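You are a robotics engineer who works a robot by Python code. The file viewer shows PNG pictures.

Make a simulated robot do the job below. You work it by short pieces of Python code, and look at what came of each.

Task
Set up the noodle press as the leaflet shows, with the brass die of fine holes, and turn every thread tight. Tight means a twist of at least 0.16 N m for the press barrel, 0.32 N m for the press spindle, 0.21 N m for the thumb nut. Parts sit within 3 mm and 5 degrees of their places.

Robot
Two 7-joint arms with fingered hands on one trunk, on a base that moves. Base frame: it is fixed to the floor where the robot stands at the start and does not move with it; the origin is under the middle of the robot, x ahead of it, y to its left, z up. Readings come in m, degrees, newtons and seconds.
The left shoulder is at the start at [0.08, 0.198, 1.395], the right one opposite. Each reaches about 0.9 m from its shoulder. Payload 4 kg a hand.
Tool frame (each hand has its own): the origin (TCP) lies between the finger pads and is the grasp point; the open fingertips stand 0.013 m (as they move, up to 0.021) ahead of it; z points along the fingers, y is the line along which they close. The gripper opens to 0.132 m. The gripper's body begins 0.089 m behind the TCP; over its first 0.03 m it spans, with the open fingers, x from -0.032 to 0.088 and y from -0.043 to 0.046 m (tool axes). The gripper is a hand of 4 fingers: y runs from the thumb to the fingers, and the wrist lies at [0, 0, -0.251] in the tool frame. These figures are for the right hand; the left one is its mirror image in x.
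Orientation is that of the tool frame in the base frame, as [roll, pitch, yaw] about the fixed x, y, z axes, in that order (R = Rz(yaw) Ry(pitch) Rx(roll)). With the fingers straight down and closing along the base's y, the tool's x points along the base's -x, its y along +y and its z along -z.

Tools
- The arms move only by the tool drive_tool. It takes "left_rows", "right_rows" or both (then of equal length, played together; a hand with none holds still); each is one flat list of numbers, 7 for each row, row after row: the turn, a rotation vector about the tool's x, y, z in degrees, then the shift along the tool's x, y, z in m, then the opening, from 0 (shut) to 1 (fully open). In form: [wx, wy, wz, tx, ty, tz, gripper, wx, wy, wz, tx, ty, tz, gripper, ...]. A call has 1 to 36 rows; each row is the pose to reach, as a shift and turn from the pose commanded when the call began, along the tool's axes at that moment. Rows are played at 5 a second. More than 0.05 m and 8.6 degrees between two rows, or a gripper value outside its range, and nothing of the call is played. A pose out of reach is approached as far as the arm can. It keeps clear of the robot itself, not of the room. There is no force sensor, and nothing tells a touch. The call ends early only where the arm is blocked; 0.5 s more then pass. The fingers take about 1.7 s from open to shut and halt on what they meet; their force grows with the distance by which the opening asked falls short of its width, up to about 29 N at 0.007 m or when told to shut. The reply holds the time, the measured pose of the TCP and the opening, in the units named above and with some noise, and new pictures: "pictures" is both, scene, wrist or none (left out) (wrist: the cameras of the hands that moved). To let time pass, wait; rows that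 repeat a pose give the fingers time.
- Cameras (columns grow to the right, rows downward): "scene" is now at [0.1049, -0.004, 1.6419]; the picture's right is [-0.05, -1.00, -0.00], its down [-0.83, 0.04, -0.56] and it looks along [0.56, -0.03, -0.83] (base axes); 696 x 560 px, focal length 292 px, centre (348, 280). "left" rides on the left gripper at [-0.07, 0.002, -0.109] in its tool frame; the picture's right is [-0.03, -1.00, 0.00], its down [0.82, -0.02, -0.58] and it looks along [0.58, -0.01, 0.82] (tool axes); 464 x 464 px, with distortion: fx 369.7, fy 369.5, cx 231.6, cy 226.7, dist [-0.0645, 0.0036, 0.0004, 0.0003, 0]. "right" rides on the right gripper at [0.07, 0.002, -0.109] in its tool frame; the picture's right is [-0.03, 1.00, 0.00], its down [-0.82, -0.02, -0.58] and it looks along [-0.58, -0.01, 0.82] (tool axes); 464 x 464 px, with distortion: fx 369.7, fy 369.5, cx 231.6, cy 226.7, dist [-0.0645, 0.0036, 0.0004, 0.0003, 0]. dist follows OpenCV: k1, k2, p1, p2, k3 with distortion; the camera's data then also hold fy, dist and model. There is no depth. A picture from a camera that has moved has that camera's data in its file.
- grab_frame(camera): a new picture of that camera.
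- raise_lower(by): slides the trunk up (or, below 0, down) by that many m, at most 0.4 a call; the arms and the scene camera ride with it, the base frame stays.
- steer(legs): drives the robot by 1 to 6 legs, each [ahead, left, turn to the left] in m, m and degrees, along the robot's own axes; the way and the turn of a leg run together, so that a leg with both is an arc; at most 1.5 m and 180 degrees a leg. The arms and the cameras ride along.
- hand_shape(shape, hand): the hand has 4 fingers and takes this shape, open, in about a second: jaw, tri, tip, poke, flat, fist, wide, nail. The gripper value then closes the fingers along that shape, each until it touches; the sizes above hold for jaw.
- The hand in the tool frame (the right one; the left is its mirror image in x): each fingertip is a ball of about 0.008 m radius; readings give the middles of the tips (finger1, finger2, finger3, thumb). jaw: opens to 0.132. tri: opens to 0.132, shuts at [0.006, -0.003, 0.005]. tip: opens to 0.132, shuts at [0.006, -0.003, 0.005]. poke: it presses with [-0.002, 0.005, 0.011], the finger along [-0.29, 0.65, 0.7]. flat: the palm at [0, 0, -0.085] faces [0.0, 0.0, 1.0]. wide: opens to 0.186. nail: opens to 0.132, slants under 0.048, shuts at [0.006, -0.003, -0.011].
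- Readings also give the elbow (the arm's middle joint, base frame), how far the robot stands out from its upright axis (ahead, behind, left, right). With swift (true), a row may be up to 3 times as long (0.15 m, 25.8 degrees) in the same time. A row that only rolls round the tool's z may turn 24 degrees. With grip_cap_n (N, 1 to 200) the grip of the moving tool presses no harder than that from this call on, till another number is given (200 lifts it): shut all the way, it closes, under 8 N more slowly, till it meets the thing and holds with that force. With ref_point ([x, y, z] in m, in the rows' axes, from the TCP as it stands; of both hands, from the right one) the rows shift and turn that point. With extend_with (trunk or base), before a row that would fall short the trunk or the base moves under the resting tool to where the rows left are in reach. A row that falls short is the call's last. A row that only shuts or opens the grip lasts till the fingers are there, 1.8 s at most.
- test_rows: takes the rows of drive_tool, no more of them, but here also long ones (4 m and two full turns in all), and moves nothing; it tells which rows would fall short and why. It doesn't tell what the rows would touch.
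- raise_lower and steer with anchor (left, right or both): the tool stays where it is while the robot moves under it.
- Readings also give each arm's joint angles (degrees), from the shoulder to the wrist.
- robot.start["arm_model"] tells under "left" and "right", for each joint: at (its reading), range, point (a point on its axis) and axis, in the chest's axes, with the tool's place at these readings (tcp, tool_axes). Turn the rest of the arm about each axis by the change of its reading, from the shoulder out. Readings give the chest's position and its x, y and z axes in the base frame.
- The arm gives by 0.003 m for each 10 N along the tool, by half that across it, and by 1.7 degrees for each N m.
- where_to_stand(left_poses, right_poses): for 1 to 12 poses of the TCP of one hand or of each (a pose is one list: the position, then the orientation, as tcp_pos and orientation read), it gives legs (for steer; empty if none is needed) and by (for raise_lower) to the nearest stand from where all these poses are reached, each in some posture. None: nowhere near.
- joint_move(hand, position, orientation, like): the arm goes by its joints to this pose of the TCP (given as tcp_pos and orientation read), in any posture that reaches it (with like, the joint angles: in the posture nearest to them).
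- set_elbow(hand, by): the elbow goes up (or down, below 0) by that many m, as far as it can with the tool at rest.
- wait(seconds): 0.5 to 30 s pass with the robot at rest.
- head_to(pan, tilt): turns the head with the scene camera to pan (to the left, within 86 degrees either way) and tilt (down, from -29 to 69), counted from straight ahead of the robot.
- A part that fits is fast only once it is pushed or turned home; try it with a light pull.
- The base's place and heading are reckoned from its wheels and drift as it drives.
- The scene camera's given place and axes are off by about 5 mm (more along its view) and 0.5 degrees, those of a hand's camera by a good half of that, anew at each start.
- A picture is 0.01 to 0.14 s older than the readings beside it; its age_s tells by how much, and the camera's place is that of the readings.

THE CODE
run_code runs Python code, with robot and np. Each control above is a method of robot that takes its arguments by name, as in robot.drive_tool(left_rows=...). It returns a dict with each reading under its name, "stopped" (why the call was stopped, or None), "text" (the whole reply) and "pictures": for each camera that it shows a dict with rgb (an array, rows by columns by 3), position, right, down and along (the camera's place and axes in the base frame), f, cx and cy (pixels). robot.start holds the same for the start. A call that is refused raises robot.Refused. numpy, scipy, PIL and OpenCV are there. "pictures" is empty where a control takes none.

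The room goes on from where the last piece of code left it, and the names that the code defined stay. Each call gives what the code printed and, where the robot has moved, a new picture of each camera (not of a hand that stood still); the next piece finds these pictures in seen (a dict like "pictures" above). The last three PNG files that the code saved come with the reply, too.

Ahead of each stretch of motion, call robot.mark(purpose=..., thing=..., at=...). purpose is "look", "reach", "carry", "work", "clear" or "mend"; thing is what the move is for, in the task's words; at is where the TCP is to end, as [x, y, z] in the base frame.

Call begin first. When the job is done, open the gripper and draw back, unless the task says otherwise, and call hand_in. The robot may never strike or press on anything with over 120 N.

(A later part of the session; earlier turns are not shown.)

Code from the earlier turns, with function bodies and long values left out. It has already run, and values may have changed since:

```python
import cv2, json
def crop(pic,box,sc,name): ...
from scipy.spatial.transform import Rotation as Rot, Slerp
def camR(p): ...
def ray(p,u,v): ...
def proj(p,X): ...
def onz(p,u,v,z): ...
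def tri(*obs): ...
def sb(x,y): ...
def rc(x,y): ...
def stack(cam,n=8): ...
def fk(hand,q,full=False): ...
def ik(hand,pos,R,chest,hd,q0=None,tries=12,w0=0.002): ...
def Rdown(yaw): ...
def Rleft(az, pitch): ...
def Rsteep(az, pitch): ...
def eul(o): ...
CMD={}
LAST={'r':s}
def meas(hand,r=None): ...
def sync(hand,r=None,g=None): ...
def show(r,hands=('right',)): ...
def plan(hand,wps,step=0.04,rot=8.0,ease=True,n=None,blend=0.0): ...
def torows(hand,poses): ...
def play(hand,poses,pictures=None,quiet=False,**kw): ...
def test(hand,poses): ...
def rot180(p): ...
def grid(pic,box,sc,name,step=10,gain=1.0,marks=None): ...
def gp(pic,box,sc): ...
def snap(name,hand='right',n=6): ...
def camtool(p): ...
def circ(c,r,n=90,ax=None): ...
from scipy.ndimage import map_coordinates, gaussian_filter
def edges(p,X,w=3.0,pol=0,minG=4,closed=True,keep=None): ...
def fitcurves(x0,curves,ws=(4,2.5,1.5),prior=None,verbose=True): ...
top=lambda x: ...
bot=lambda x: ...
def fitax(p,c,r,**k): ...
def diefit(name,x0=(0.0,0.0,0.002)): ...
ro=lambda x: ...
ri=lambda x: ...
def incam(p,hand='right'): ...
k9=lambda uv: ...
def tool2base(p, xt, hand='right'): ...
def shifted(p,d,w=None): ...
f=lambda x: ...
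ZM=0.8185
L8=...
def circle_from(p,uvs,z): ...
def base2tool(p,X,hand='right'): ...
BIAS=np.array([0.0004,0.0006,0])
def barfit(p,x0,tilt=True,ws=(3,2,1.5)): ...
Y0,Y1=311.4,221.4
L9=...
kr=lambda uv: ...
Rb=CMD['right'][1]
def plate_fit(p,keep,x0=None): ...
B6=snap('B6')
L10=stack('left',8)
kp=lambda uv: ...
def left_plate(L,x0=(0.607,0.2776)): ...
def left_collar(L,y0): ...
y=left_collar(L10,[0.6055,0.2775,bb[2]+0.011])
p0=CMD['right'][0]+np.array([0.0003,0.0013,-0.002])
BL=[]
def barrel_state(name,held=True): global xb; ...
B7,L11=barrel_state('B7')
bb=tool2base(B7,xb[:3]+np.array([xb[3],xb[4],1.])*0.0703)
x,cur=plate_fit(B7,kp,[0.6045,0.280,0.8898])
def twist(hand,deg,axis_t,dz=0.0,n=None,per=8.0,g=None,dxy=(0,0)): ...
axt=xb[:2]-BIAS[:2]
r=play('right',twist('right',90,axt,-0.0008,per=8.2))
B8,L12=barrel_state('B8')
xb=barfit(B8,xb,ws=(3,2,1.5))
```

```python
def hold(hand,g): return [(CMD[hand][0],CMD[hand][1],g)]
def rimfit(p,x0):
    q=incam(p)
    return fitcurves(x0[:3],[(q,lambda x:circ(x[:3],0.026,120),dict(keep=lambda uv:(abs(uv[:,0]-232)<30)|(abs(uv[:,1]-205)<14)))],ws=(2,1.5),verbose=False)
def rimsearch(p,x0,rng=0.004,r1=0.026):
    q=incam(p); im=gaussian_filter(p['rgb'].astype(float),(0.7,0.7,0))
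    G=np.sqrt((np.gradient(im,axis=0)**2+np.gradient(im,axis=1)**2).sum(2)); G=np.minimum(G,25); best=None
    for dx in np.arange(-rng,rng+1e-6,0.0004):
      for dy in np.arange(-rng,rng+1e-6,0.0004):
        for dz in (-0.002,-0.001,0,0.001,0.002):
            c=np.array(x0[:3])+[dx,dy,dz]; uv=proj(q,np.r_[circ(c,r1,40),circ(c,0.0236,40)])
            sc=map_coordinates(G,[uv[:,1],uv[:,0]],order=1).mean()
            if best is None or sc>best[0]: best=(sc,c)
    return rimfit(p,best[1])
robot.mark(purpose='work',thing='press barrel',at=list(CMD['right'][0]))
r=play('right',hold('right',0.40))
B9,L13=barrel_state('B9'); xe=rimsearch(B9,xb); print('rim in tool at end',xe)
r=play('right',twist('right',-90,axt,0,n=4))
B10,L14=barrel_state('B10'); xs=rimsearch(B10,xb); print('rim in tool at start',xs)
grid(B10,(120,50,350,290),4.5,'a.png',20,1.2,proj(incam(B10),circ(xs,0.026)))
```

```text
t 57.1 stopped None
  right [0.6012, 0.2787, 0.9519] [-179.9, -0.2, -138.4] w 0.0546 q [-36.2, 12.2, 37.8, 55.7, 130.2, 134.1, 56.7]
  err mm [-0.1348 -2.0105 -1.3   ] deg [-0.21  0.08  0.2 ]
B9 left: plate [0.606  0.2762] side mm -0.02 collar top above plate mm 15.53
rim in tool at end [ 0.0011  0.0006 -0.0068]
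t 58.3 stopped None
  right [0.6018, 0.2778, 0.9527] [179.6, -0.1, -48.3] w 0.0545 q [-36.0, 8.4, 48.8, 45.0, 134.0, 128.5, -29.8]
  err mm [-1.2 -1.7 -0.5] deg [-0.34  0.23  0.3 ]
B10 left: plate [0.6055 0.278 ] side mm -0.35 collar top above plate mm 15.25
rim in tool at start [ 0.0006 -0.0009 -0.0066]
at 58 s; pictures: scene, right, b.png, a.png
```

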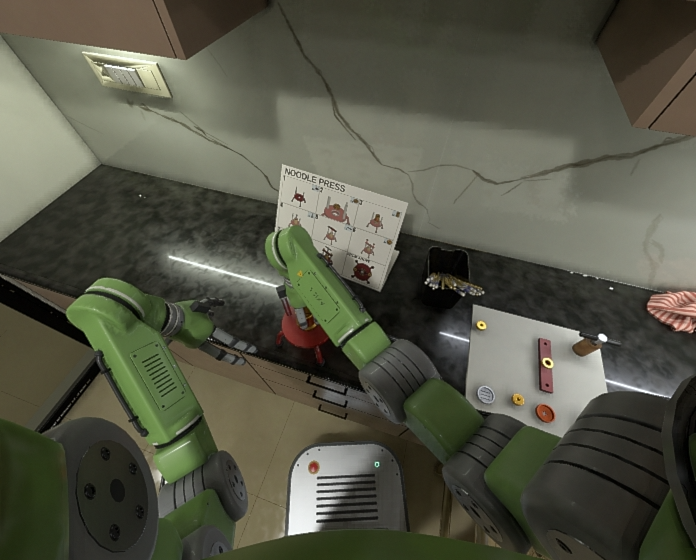

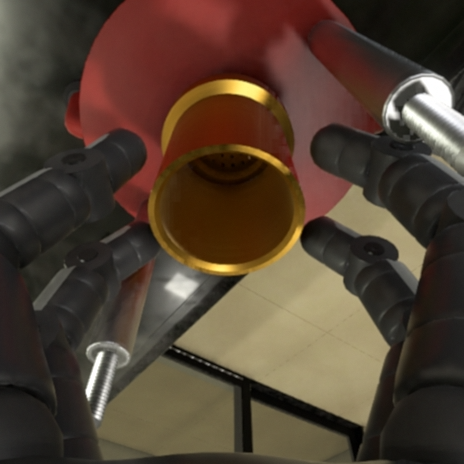

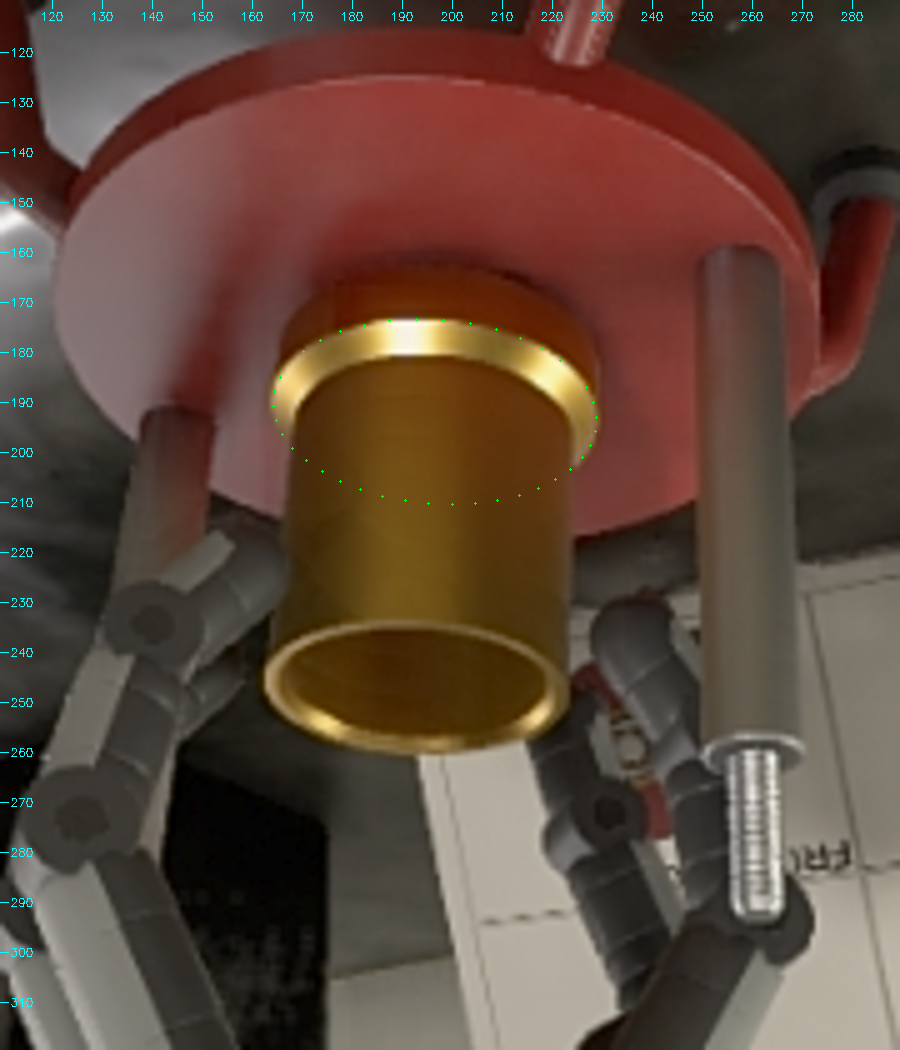

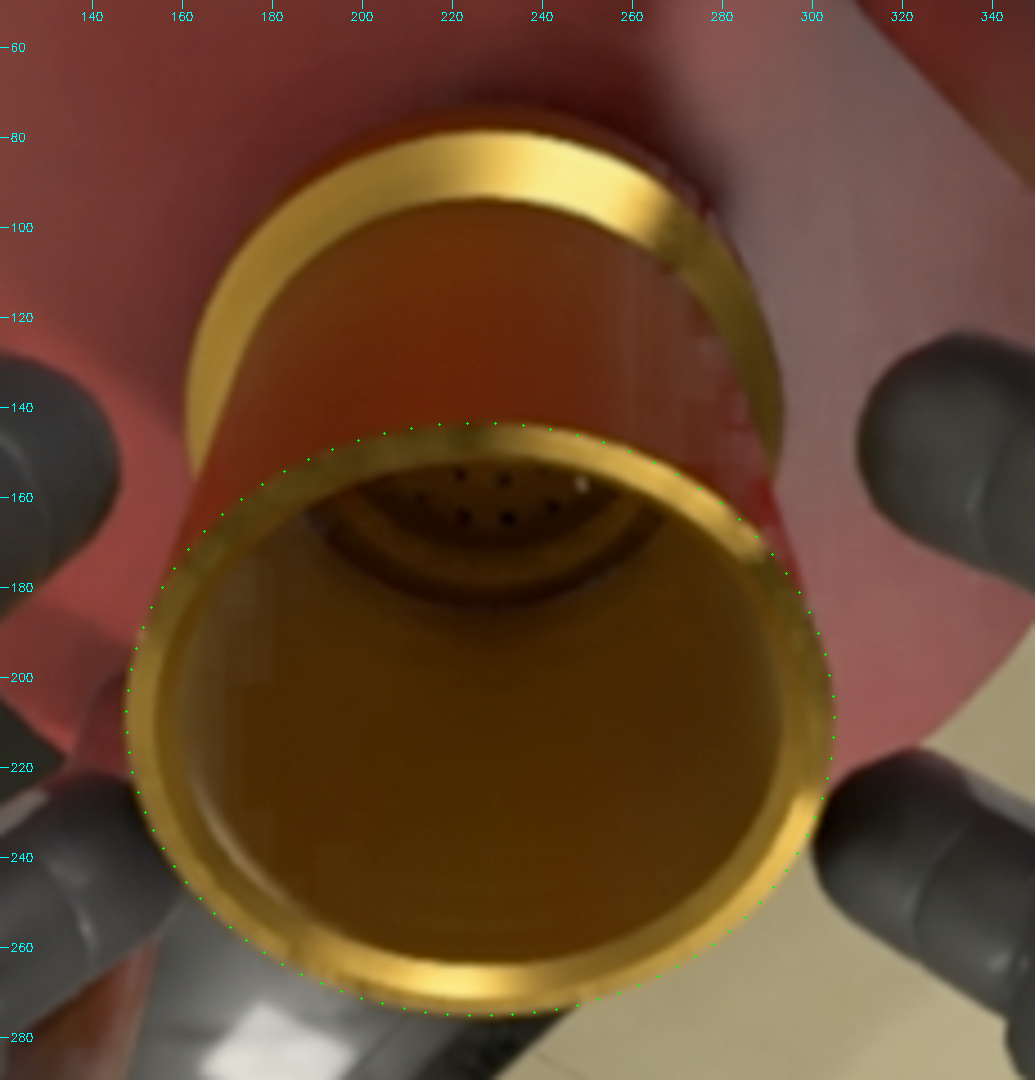

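```python
def stroke(c0,c1,y0,y1,z,dz,gopen,n=6,nb=4,first=False,hand='right'):
    """(open, swing back,) shut, turn from yaw y0 to y1"""
    out=[]
    if not first:
        p,R,_=CMD[hand]; out+=[(p,R,gopen)]
        for i in range(1,nb+1):
            a=i/nb; out.append((p+(np.r_[c0,z]-p)*a,Rdown(y1+(y0-y1)*a),gopen))
    else: out.append((np.r_[c0,z],Rdown(y0),gopen))
    out.append((np.r_[c0,z],Rdown(y0),0.0))
    for i in range(1,n+1):
        a=i/n; out.append((np.r_[np.array(c0)+(np.array(c1)-c0)*a,z+dz*min(1,0.4+a)],Rdown(y0+(y1-y0)*a),0.0))
    return out
C0,C1=[0.6035,0.2802],[0.6015,0.2802]; z=0.9535
robot.mark(purpose='work',thing='press barrel',at=[0.6025,0.2802,z])
for i in range(2):
    r=play('right',stroke(C0,C1,Y0,Y1,z,-0.001,0.40,first=(i==0)),grip_cap_n=14); z-=0.0004
    p,L=barrel_state('Bs%d'%i); print(r['right_fingertips'],rimsearch(p,xe,0.002))
grid(p,(120,50,350,290),4.5,'a.png',20,1.2)
```

```text
t 61.0 stopped None
  right [0.6016, 0.2775, 0.9505] [-179.9, -0.4, -138.3] w 0.0364 q [-36.2, 12.1, 37.7, 55.4, 130.6, 133.7, 57.0]
  err mm [ 0.1 -2.7 -2. ] deg [-0.34  0.23  0.3 ]
Bs0 left: plate [0.6054 0.2777] side mm -0.38 collar top above plate mm 14.82
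[[0.0177, 0.0238, 0.0037], [-0.0179, 0.0272, 0.0036], [-0.0179, -0.0256, 0.0049], [0.0183, -0.0232, 0.004]] [ 0.0006  0.0004 -0.0081]
t 65.6 stopped None
  right [0.6013, 0.2797, 0.951] [-179.8, -0.3, -138.6] w 0.0371 q [-36.2, 12.6, 37.4, 55.1, 130.8, 133.3, 57.5]
  err mm [-0.2 -0.5 -1.1] deg [-0.35  0.09  0.  ]
Bs1 left: plate [0.6066 0.277 ] side mm -0.35 collar top above plate mm 14.33
[[0.0177, 0.0238, 0.0037], [-0.0186, 0.026, 0.0042], [-0.0179, -0.0256, 0.0049], [0.0188, -0.0242, 0.0042]] [ 0.0015  0.0002 -0.0071]
at 66 s; pictures: scene, right, b.png, a.png
```

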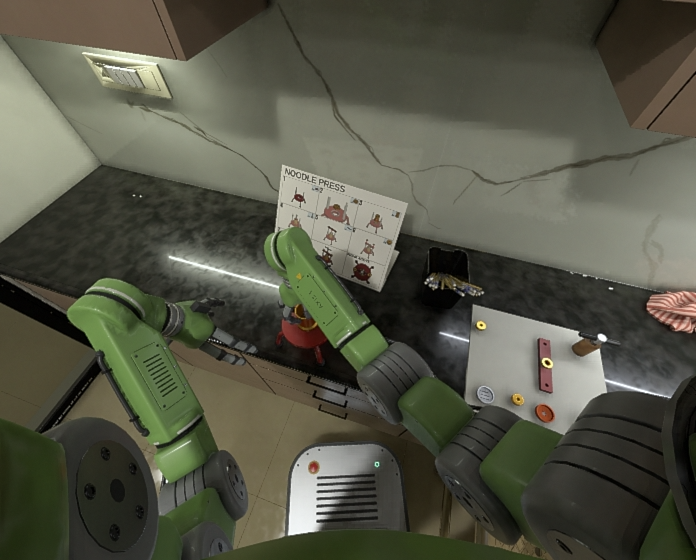

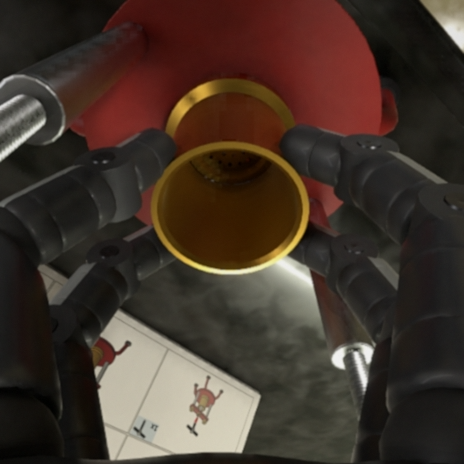

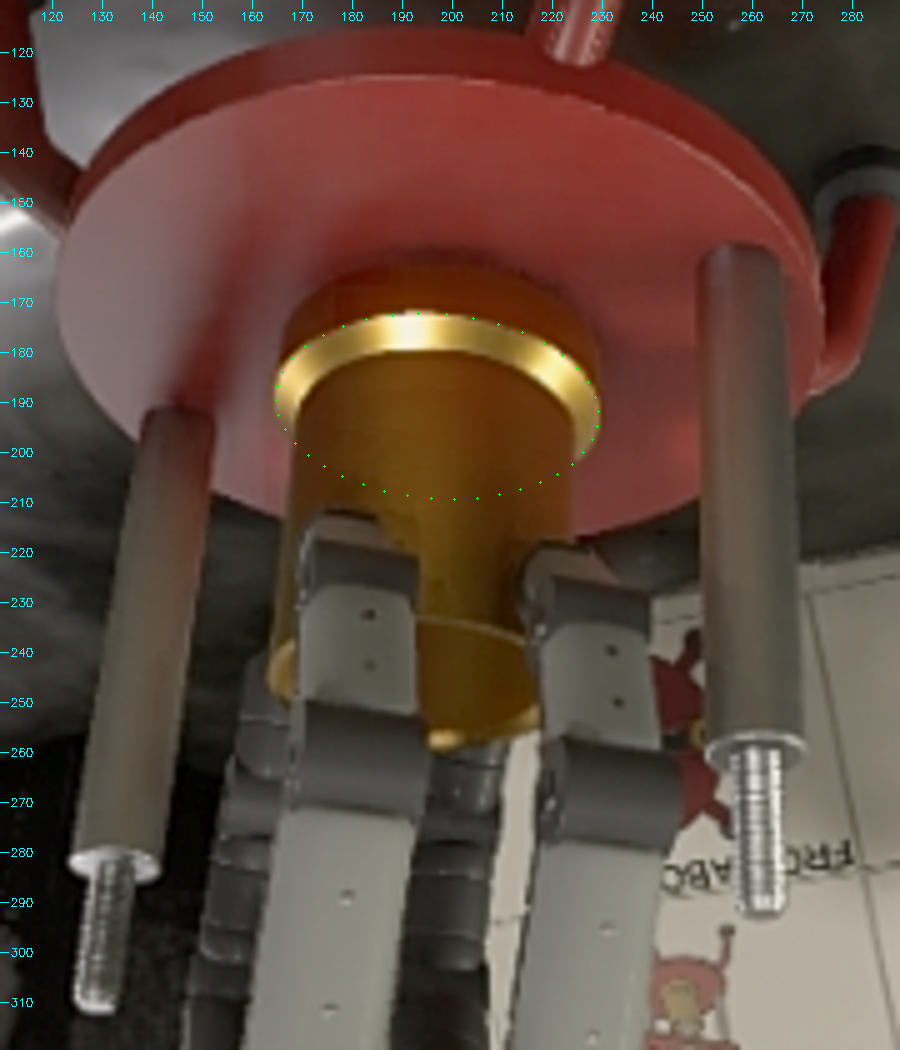

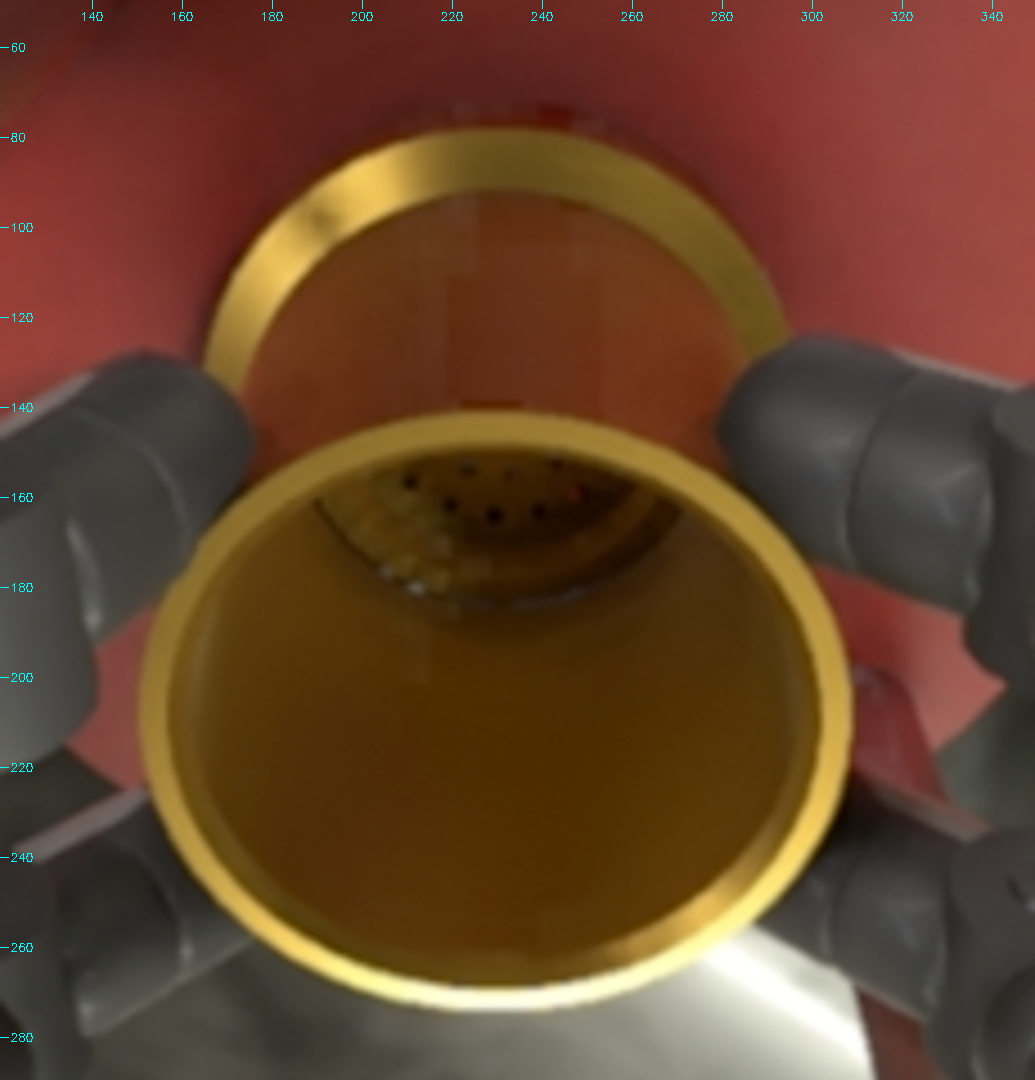

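```python
def patch_shift(A,B,box,m=8):
    a=cv2.cvtColor(A['rgb'],cv2.COLOR_RGB2GRAY).astype(np.float32); b=cv2.cvtColor(B['rgb'],cv2.COLOR_RGB2GRAY).astype(np.float32)
    x0,y0,x1,y1=box; res=cv2.matchTemplate(b[y0-m:y1+m,x0-m:x1+m],a[y0:y1,x0:x1],cv2.TM_CCOEFF_NORMED)
    _,mx,_,(i,j)=cv2.minMaxLoc(res)
    def sub(f): return 0.5*(f[0]-f[2])/(f[0]-2*f[1]+f[2]) if len(f)==3 else 0
    return np.array([i-m+sub(res[j,max(i-1,0):i+2]),j-m+sub(res[max(j-1,0):j+2,i])]),mx
def stand_moved(L,ref=None):
    ref=ref or L8
    bg,c0=patch_shift(ref,L,(30,15,80,70),m=12); f1,c1=patch_shift(ref,L,(216,36,252,100),m=12); f2,c2=patch_shift(ref,L,(92,88,125,140),m=12)
    print('   feet shift px',(f1-bg).round(2),(f2-bg).round(2),'match',round(min(c0,c1,c2),2))
    return max(np.abs(f1-bg).max(),np.abs(f2-bg).max()) if min(c1,c2)>0.6 else 99
def collar_h(L):
    pc=left_plate(L); f=lambda y:circ([pc[0]+0.58*y[0],pc[1]+0.81*y[0],y[1]],0.0304,160)
    global HB
    y=fitcurves([0,0.8843+HB/1000-0.0003],[(L,f,dict(pol=-1,keep=lambda uv:(uv[:,1]<uv[:,1].mean()-2)))],ws=(2,1.5),verbose=False)
    HB=(y[1]-0.8843)*1000; return HB
HB=14.33; stand_moved(L)
for i in range(3):
    h0=HB
    r=play('right',stroke(C0,C1,Y0,Y1,z,-0.0007,0.40),grip_cap_n=8); z-=0.0005
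    L=stack('left',8); print('collar',round(collar_h(L),2),r['right_fingertips'])
    if stand_moved(L)>1.5 or h0-HB<0.25: break
grid(L,(110,110,290,320),5,'b.png',10,1.4)
```

```text
feet shift px [-0.38  0.62] [0.06 0.81] match 0.97
t 70.3 stopped None
  right [0.6007, 0.2792, 0.9512] [-179.9, -0.4, -138.5] w 0.0356 q [-36.3, 13.0, 35.5, 57.1, 129.9, 134.4, 56.7]
  err mm [-0.8 -1.  -0.8] deg [-0.34  0.23  0.1 ]
collar 13.99 [[0.018, 0.0235, 0.0042], [-0.0178, 0.027, 0.0045], [-0.0183, -0.028, 0.005], [0.0186, -0.0237, 0.0055]]
   feet shift px [-0.75 -0.28] [-0.27 -0.08] match 0.96
t 75.2 stopped None
  right [0.6024, 0.2782, 0.9501] [-179.9, 0.1, -138.6] w 0.0356 q [-36.2, 13.4, 33.7, 59.1, 129.7, 134.7, 56.5]
  err mm [ 0.9 -2.  -1.4] deg [-0.01 -0.14 -0.  ]
collar 13.44 [[0.0172, 0.0248, 0.0041], [-0.0178, 0.027, 0.0045], [-0.0179, -0.0274, 0.0047], [0.0186, -0.0237, 0.0055]]
   feet shift px [-0.68 -0.16] [-0.26 -0.08] match 0.96
t 79.8 stopped None
  right [0.6002, 0.2782, 0.9492] [-179.9, -0.3, -138.7] w 0.0348 q [-36.1, 14.1, 32.0, 60.3, 129.4, 135.5, 56.0]
  err mm [-1.3 -2.  -1.8] deg [-0.27  0.16 -0.1 ]
collar 12.98 [[0.018, 0.0227, 0.0059], [-0.0183, 0.0278, 0.0044], [-0.0179, -0.0274, 0.0047], [0.019, -0.0229, 0.0056]]
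   feet shift px [-0.67  0.7 ] [0.09 0.74] match 0.98
at 80 s; pictures: scene, b.png
```

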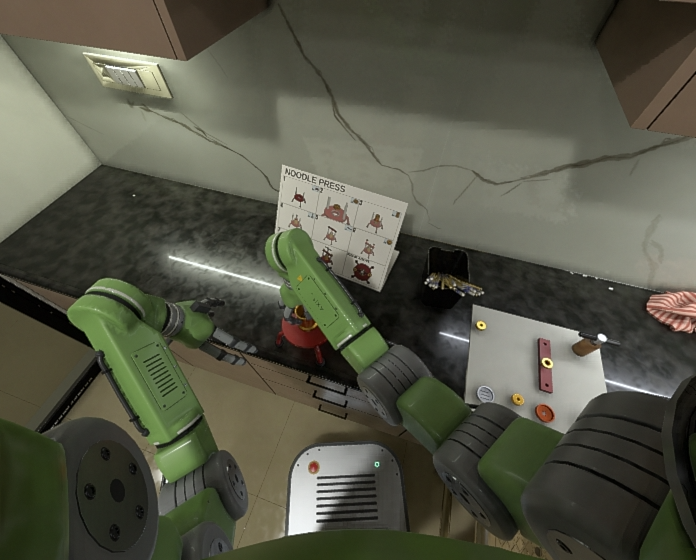

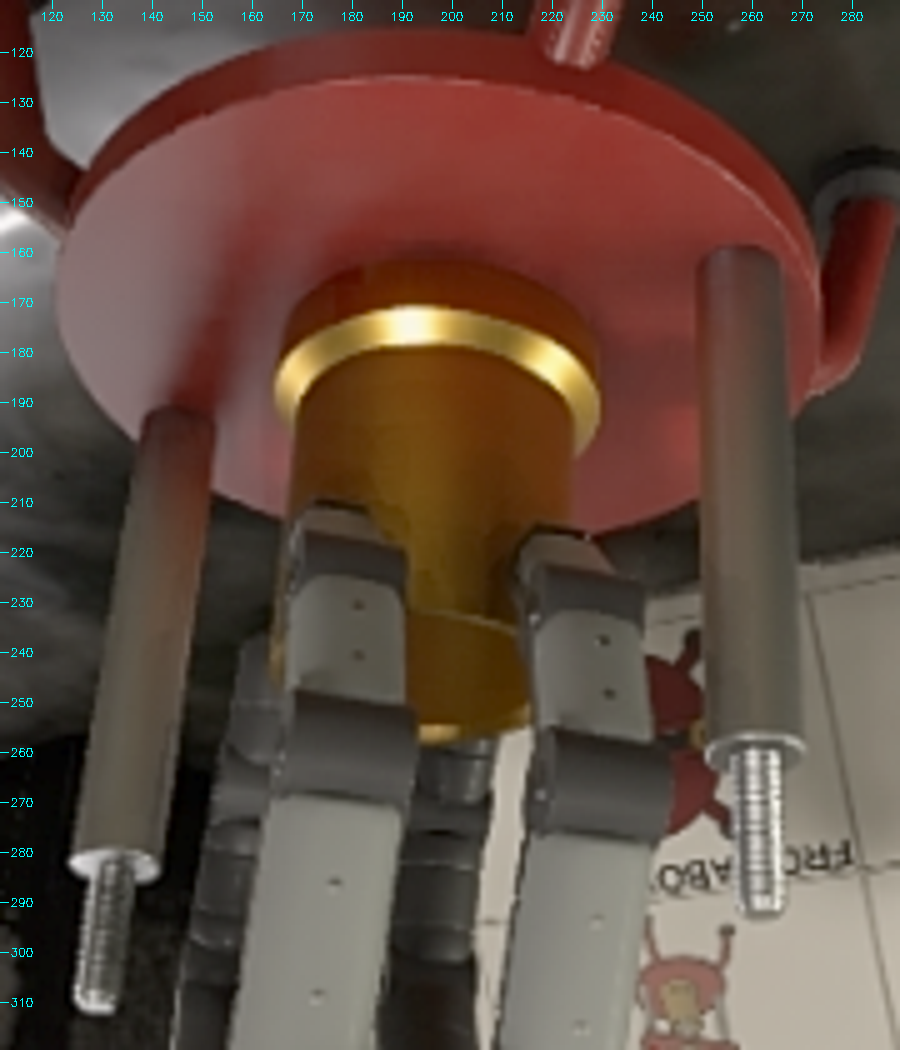

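```python
def checked_stroke(pl,cap,split=3):
    for part,kw in ((pl[:-split],dict(grip_cap_n=cap)),(pl[-split:],{})):
        r=play('right',part,quiet=True,**kw); L=stack('left',8)
        print('t',r['time_s'],'yaw',r['right_orientation'][2],'collar',round(collar_h(L),2),r['right_fingertips'])
        if stand_moved(L)>1.8: return False,L
    return True,L
for i in range(4):
    h0=HB
    ok,L=checked_stroke(stroke(C0,C1,Y0,Y1,z,-0.0007,0.40),8); z-=0.0005
    if not ok or h0-HB<0.28: break
grid(L,(110,110,290,320),5,'b.png',10,1.4)
B11=snap('B11'); grid(B11,(100,50,370,290),4,'a.png',20,1.5)
```

```text
t 84.1 yaw -93.7 collar 12.62 [[0.0186, 0.026, 0.0061], [-0.017, 0.0271, 0.0057], [-0.0175, -0.0261, 0.0046], [0.0185, -0.0254, 0.0059]]
   feet shift px [-0.8   0.92] [-0.19  0.11] match 0.96
t 85.2 yaw -138.7 collar 12.39 [[0.0186, 0.026, 0.0061], [-0.017, 0.0271, 0.0057], [-0.0175, -0.0261, 0.0046], [0.0192, -0.0241, 0.0046]]
   feet shift px [-0.87  0.71] [-0.25  0.46] match 0.97
t 89.5 yaw -93.7 collar 12.16 [[0.0181, 0.0246, 0.0048], [-0.017, 0.0271, 0.0057], [-0.0183, -0.0268, 0.0051], [0.0192, -0.0241, 0.0046]]
   feet shift px [-0.55 -0.18] [-0.16 -0.06] match 0.97
t 90.5 yaw -138.3 collar 11.96 [[0.0181, 0.0246, 0.0048], [-0.017, 0.0271, 0.0057], [-0.0183, -0.0268, 0.0051], [0.0192, -0.0241, 0.0046]]
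   feet shift px [-0.53 -0.05] [-0.18 -0.17] match 0.97
t 94.8 yaw -93.0 collar 11.89 [[0.0177, 0.0237, 0.0047], [-0.0181, 0.0276, 0.0058], [-0.0183, -0.0268, 0.0051], [0.0185, -0.0227, 0.0045]]
   feet shift px [-0.37 -0.08] [-0.01 -0.27] match 0.98
t 95.9 yaw -137.7 collar 11.66 [[0.018, 0.0197, 0.0033], [-0.017, 0.0283, 0.0055], [-0.0182, -0.0291, 0.0056], [0.0177, -0.0193, 0.004]]
   feet shift px [3.55 0.2 ] [ 1.66 -1.87] match 0.96
at 96 s; pictures: scene, b.png, a.png
```

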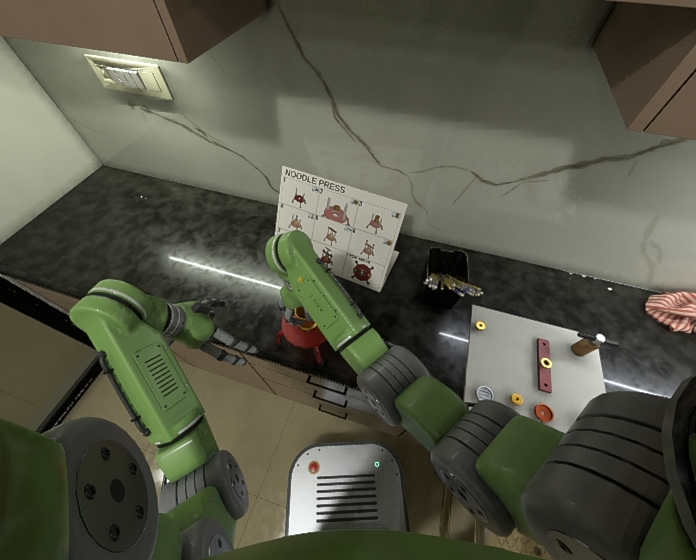

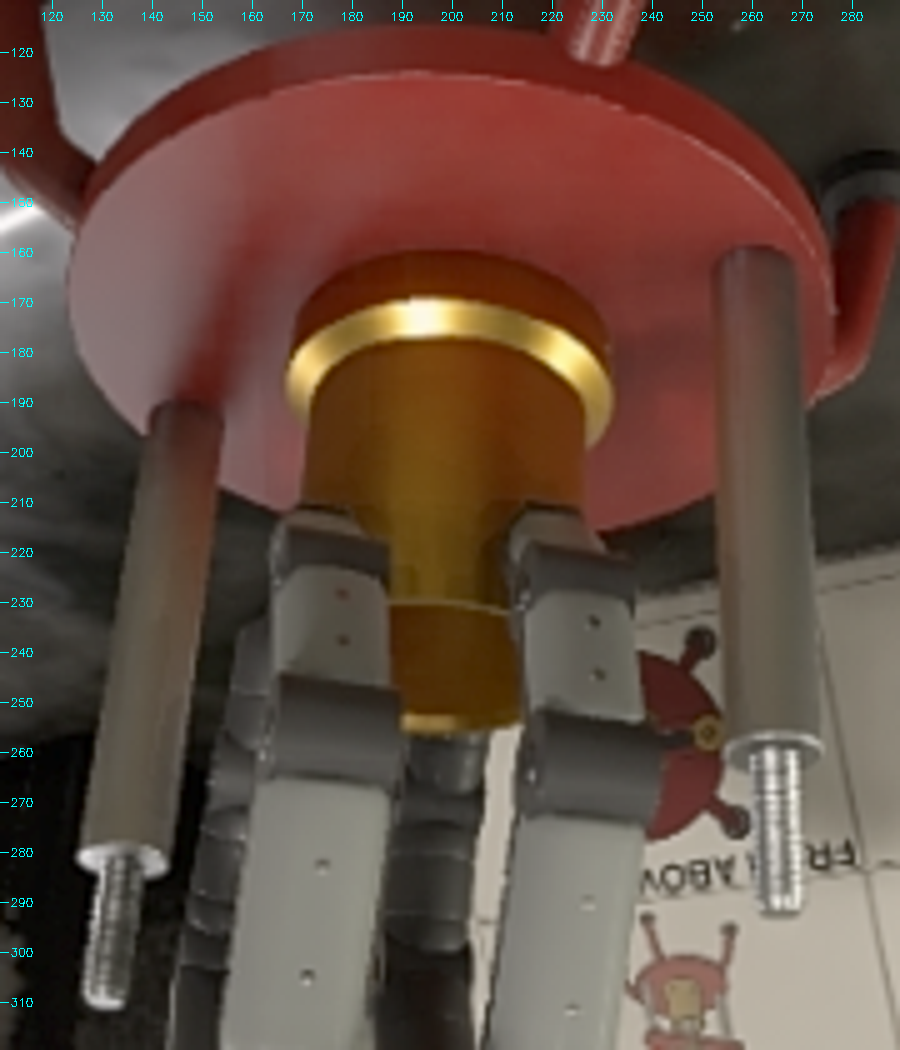

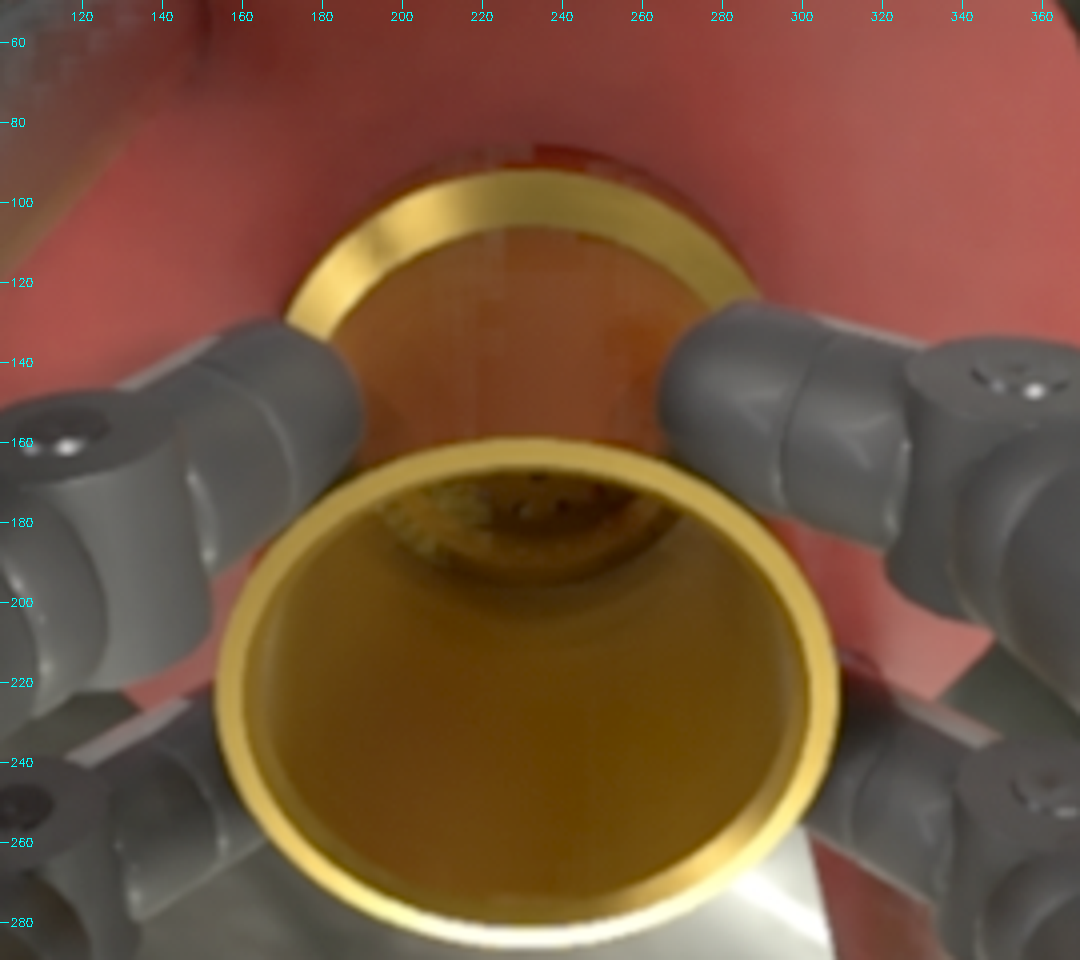

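```python
print(LAST['r']['right_joint angles'],LAST['r']['right_orientation'],LAST['r']['right_tcp_pos'])
pc=left_plate(L); print(pc)
grid(L,(155,145,245,210),13,'a.png',10,1.6,np.r_[proj(L,circ([*pc,0.8843],0.0304,60))])
robot.mark(purpose='clear',thing='press barrel',at=list(CMD['right'][0]))
r=play('right',hold('right',0.42))
B12=snap('B12'); L15=stack('left',8); print(collar_h(L15)); stand_moved(L15)
xe=rimsearch(B12,[-0.002,0,-0.007],0.004); print(xe)
grid(B12,(60,0,400,290),3.5,'b.png',20,1.3,proj(incam(B12),circ(xe,0.026)))
```

```text
[-36.2, 15.6, 28.6, 62.0, 129.3, 135.8, 55.0] [180.0, -0.5, -137.7] [0.5988, 0.2778, 0.9481]
[0.6052 0.2794]
t 97.3 stopped None
  right [0.6023, 0.2789, 0.949] [-180.0, -0.4, -138.3] w 0.0557 q [-36.2, 15.7, 28.5, 62.1, 129.2, 135.6, 55.6]
  err mm [ 0.8 -1.3 -0.5] deg [-0.27  0.3   0.3 ]
11.793925275934702
   feet shift px [3.04 0.95] [ 1.52 -1.04] match 0.96
[ 0.0004  0.0015 -0.007 ]
at 97 s; pictures: scene, right, a.png, b.png
```

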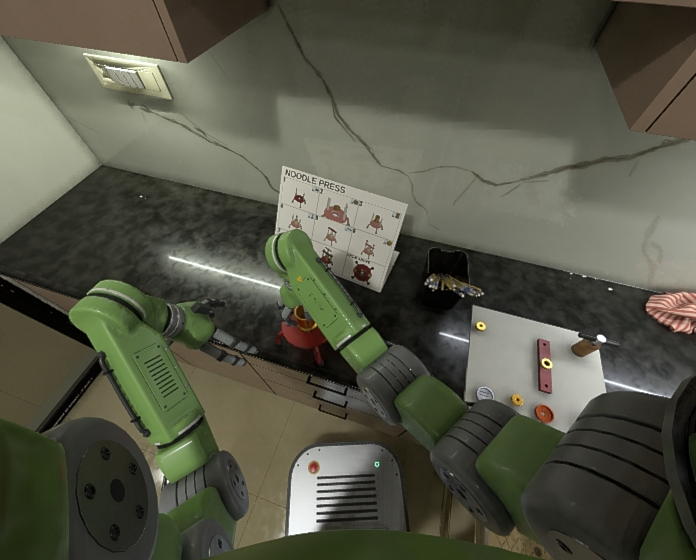

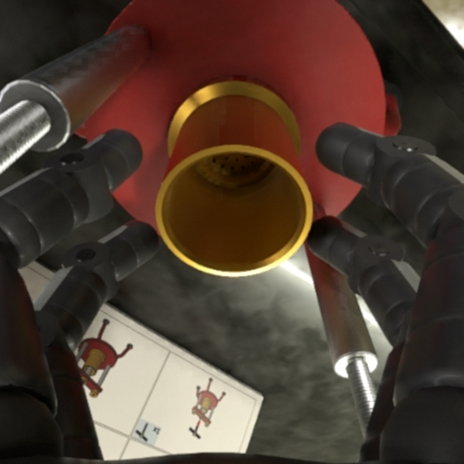

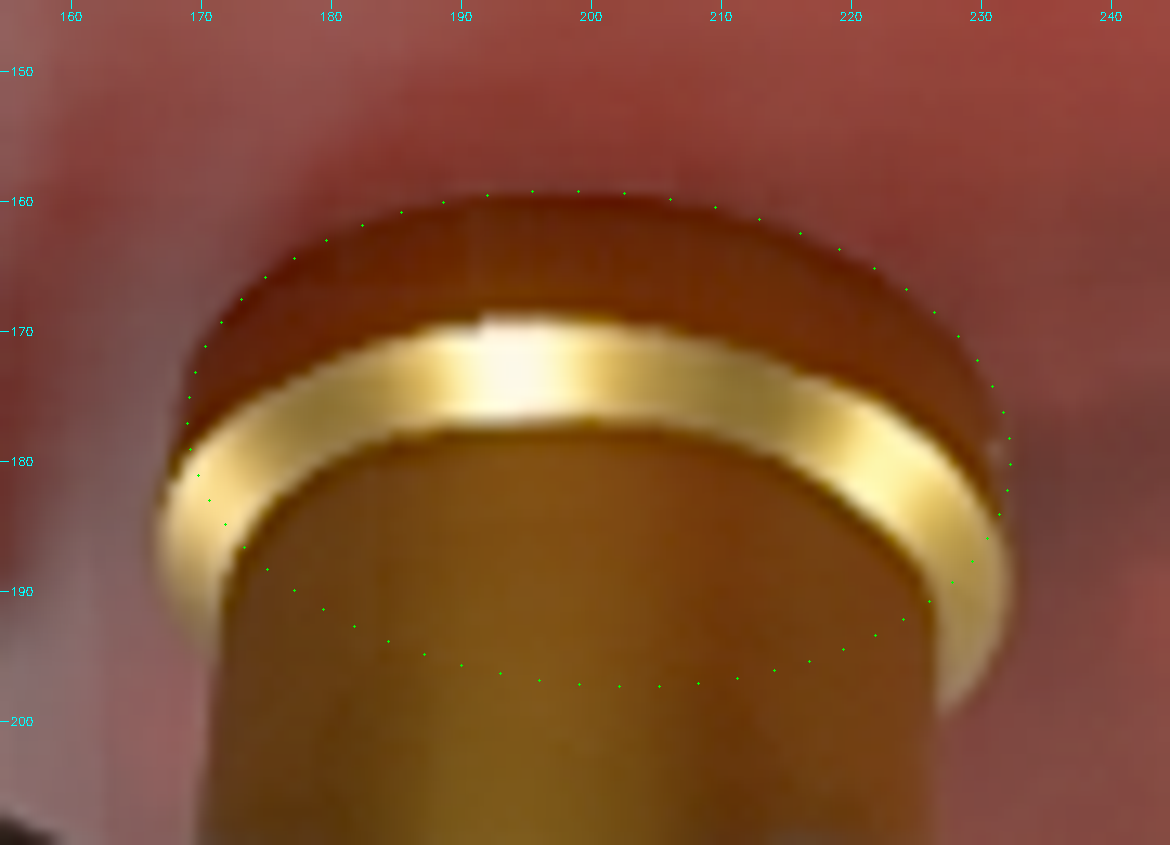

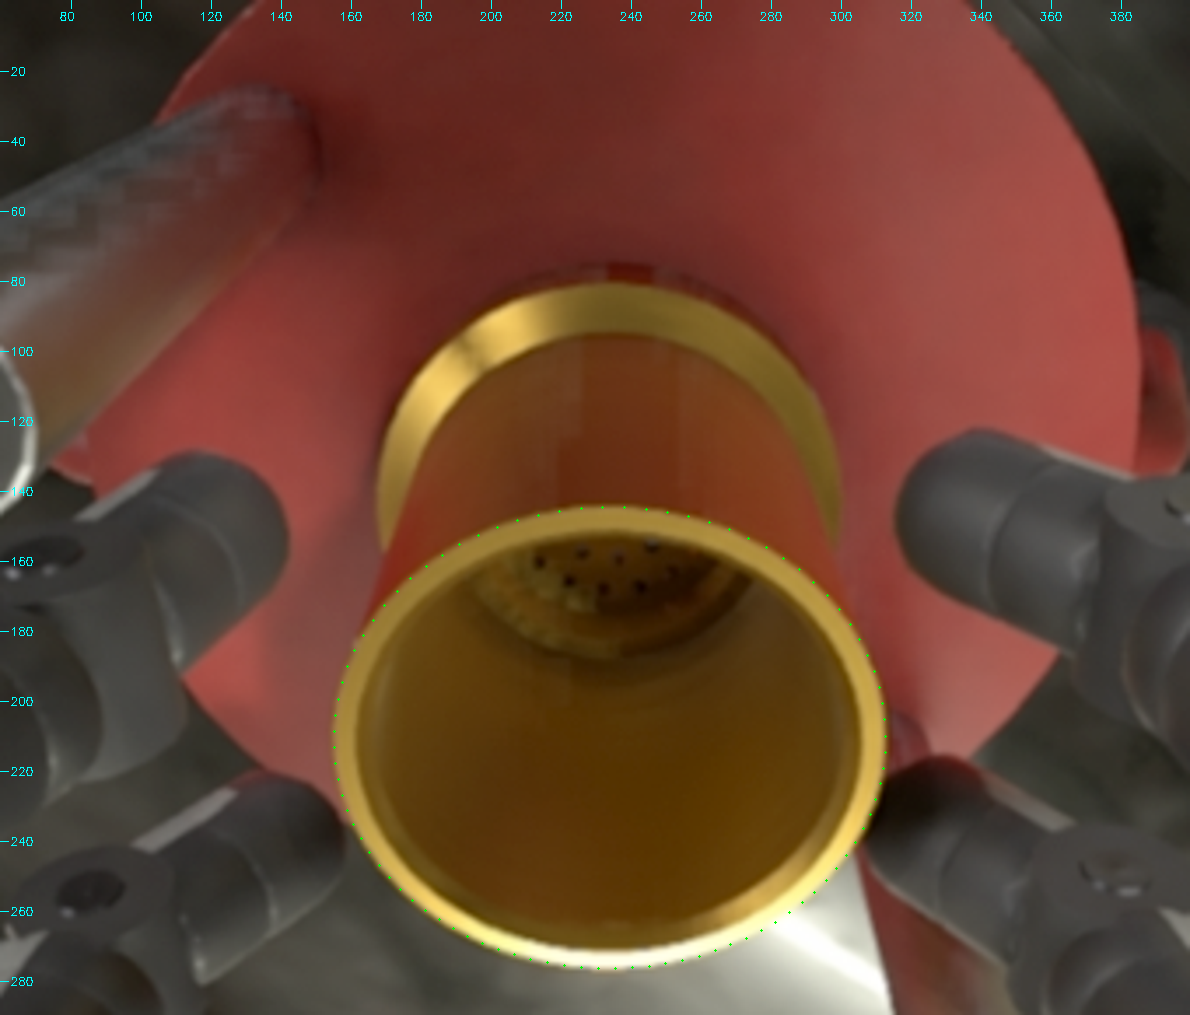

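```python
p0=CMD['right'][0]
pl=plan('right',[([p0[0],p0[1],1.0],None,0.42),([p0[0],p0[1]-0.005,1.04],None,0.42),((0.615,0.13,1.045),Rdown(217),0.5),((0.655,-0.07,1.0),Rdown(208),0.65),((0.64,-0.33,0.975),Rdown(196),0.85),((0.602,-0.495,0.945),Rdown(190),1.0)],step=0.04)
t=robot.test_rows(right_rows=torows('right',pl)); print(len(pl),t['text'])
if 'every row is in reach' in t['text']:
    robot.mark(purpose='reach',thing='piston',at=[0.602,-0.495,0.945])
    r=play('right',pl)
    r=robot.hand_shape(shape='tri',hand='right'); show(r); print(r['right_fingertips'])
    P1=snap('P1'); L16=stack('left',8)
    grid(P1,(0,0,464,464),2.5,'a.png',20,1.1)
```

```text
24 every row is in reach
right fingertips at the last pose, as now bent (base frame): [[0.58, -0.464, 0.941], [0.615, -0.458, 0.94], [0.628, -0.529, 0.941], [0.593, -0.535, 0.94]]
t 103.5 stopped None
  right [0.6028, -0.4971, 0.9445] [180.0, -0.1, -170.0] w 0.1318 q [75.9, -4.2, 53.2, 55.3, 131.8, 131.7, -22.1]
  err mm [ 0.8 -2.1 -0.5] deg [-0.02  0.1  -0.  ]
t 104.4 stopped None
  right [0.6026, -0.4969, 0.9447] [180.0, -0.1, -170.0] w 0.1318 q [75.9, -4.2, 53.2, 55.3, 131.8, 131.7, -22.1]
[[0.0179, 0.0738, 0.005], [-0.0174, 0.0739, 0.0048], [-0.0178, -0.0741, 0.0055], [0.0179, -0.0741, 0.0058]]
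at 104 s; pictures: scene, right, a.png
```

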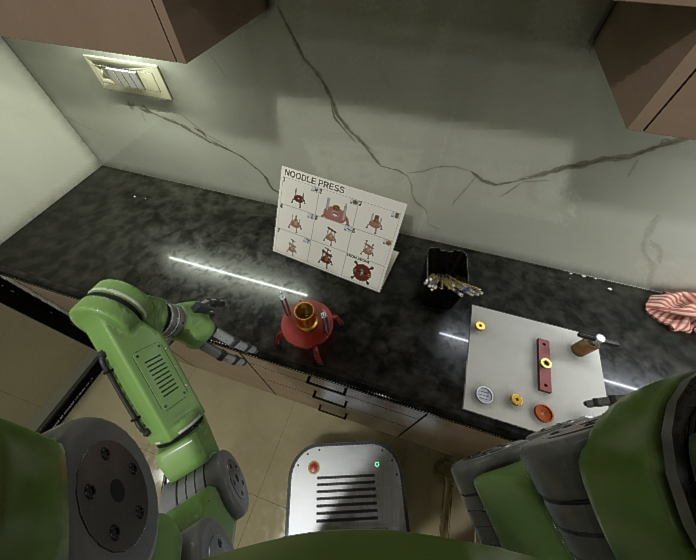

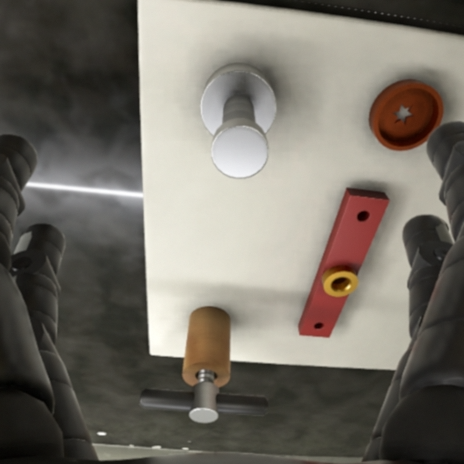

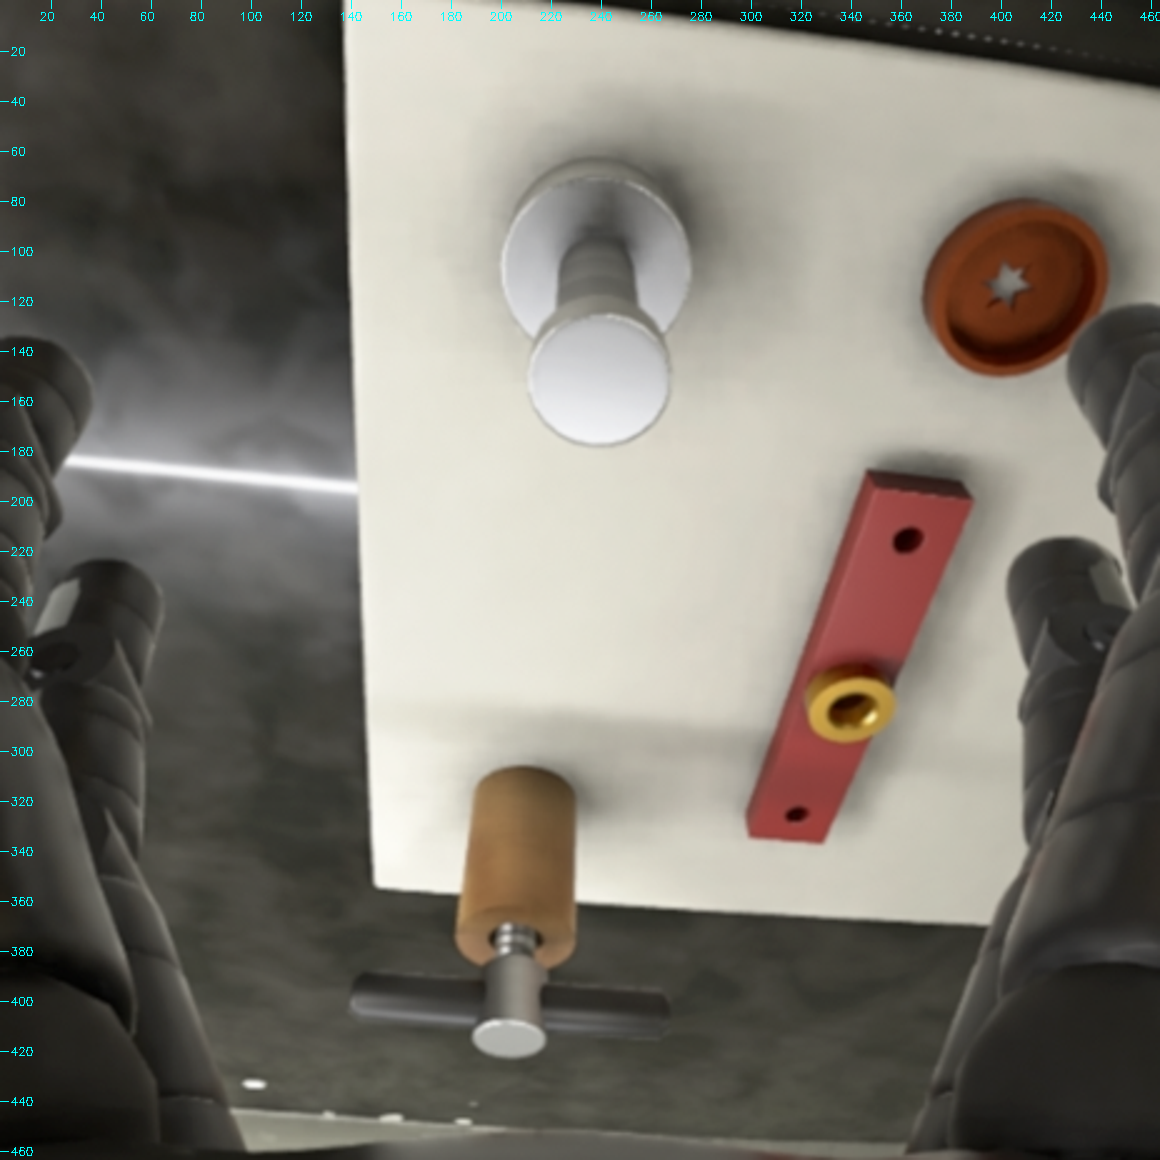

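```python
g=gp(P1,(0,0),2.5)
for z in (0.895,0.9): print(circle_from(P1,[g(*a)[1:] for a in [(528,380),(670,378),(600,314),(598,445)]],z))
for z in (0.835,0.838): print(circle_from(P1,[g(*a)[1:] for a in [(502,272),(691,270),(598,178),(530,335)]],z))
c=circle_from(P1,[g(*a)[1:] for a in [(528,380),(670,378),(600,314),(598,445)]],0.898)
cur=[(P1,lambda x:circ(x[:3],x[3]),dict()),(P1,lambda x:circ([x[0],x[1],ZM],x[4]),dict(keep=lambda uv:uv[:,1]<75)),(P1,lambda x:circ([x[0],x[1],x[5]],x[4]),dict(keep=lambda uv:uv[:,1]<128))]
PI=fitcurves([*c,0.0215,0.837],cur,ws=(2,1.5))
grid(P1,(180,50,300,190),7,'a.png',10,1.0,np.vstack([proj(P1,cc[1](PI)) for cc in cur]))
Rp=CMD['right'][1]
tp=np.array([PI[0],PI[1],PI[2]+0.02])-Rp@np.array([0.004,-0.002,0])+np.array([-0.0008,0.002,0])
robot.mark(purpose='reach',thing='piston',at=list(tp))
r=play('right',plan('right',[(tp,None,0.32)],n=6))
print(r['right_fingertips']); P2=snap('P2'); grid(P2,(0,0,464,464),2.5,'b.png',20,1.3)
```

```text
[ 0.6033 -0.4912  0.895   0.0131]
[ 0.6011 -0.4917  0.9     0.0126]
[ 0.6021 -0.4909  0.835   0.0223]
[ 0.6011 -0.4911  0.838   0.022 ]
fit [ 0.6023 -0.4914  0.8964  0.0129  0.0223  0.8351] med px 0.28 n [86, 16, 43]
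t 106.1 stopped None
  right [0.6077, -0.4875, 0.9158] [180.0, -0.1, -170.0] w 0.057 q [74.8, -4.1, 48.7, 56.5, 135.3, 126.4, -17.6]
  err mm [ 2.6159 -0.7205 -0.6296] deg [-0.02  0.1  -0.  ]
[[0.0185, 0.0331, 0.0049], [-0.0184, 0.0329, 0.0066], [-0.0182, -0.0317, 0.0038], [0.0182, -0.0412, 0.0048]]
at 106 s; pictures: scene, right, a.png, b.png
```

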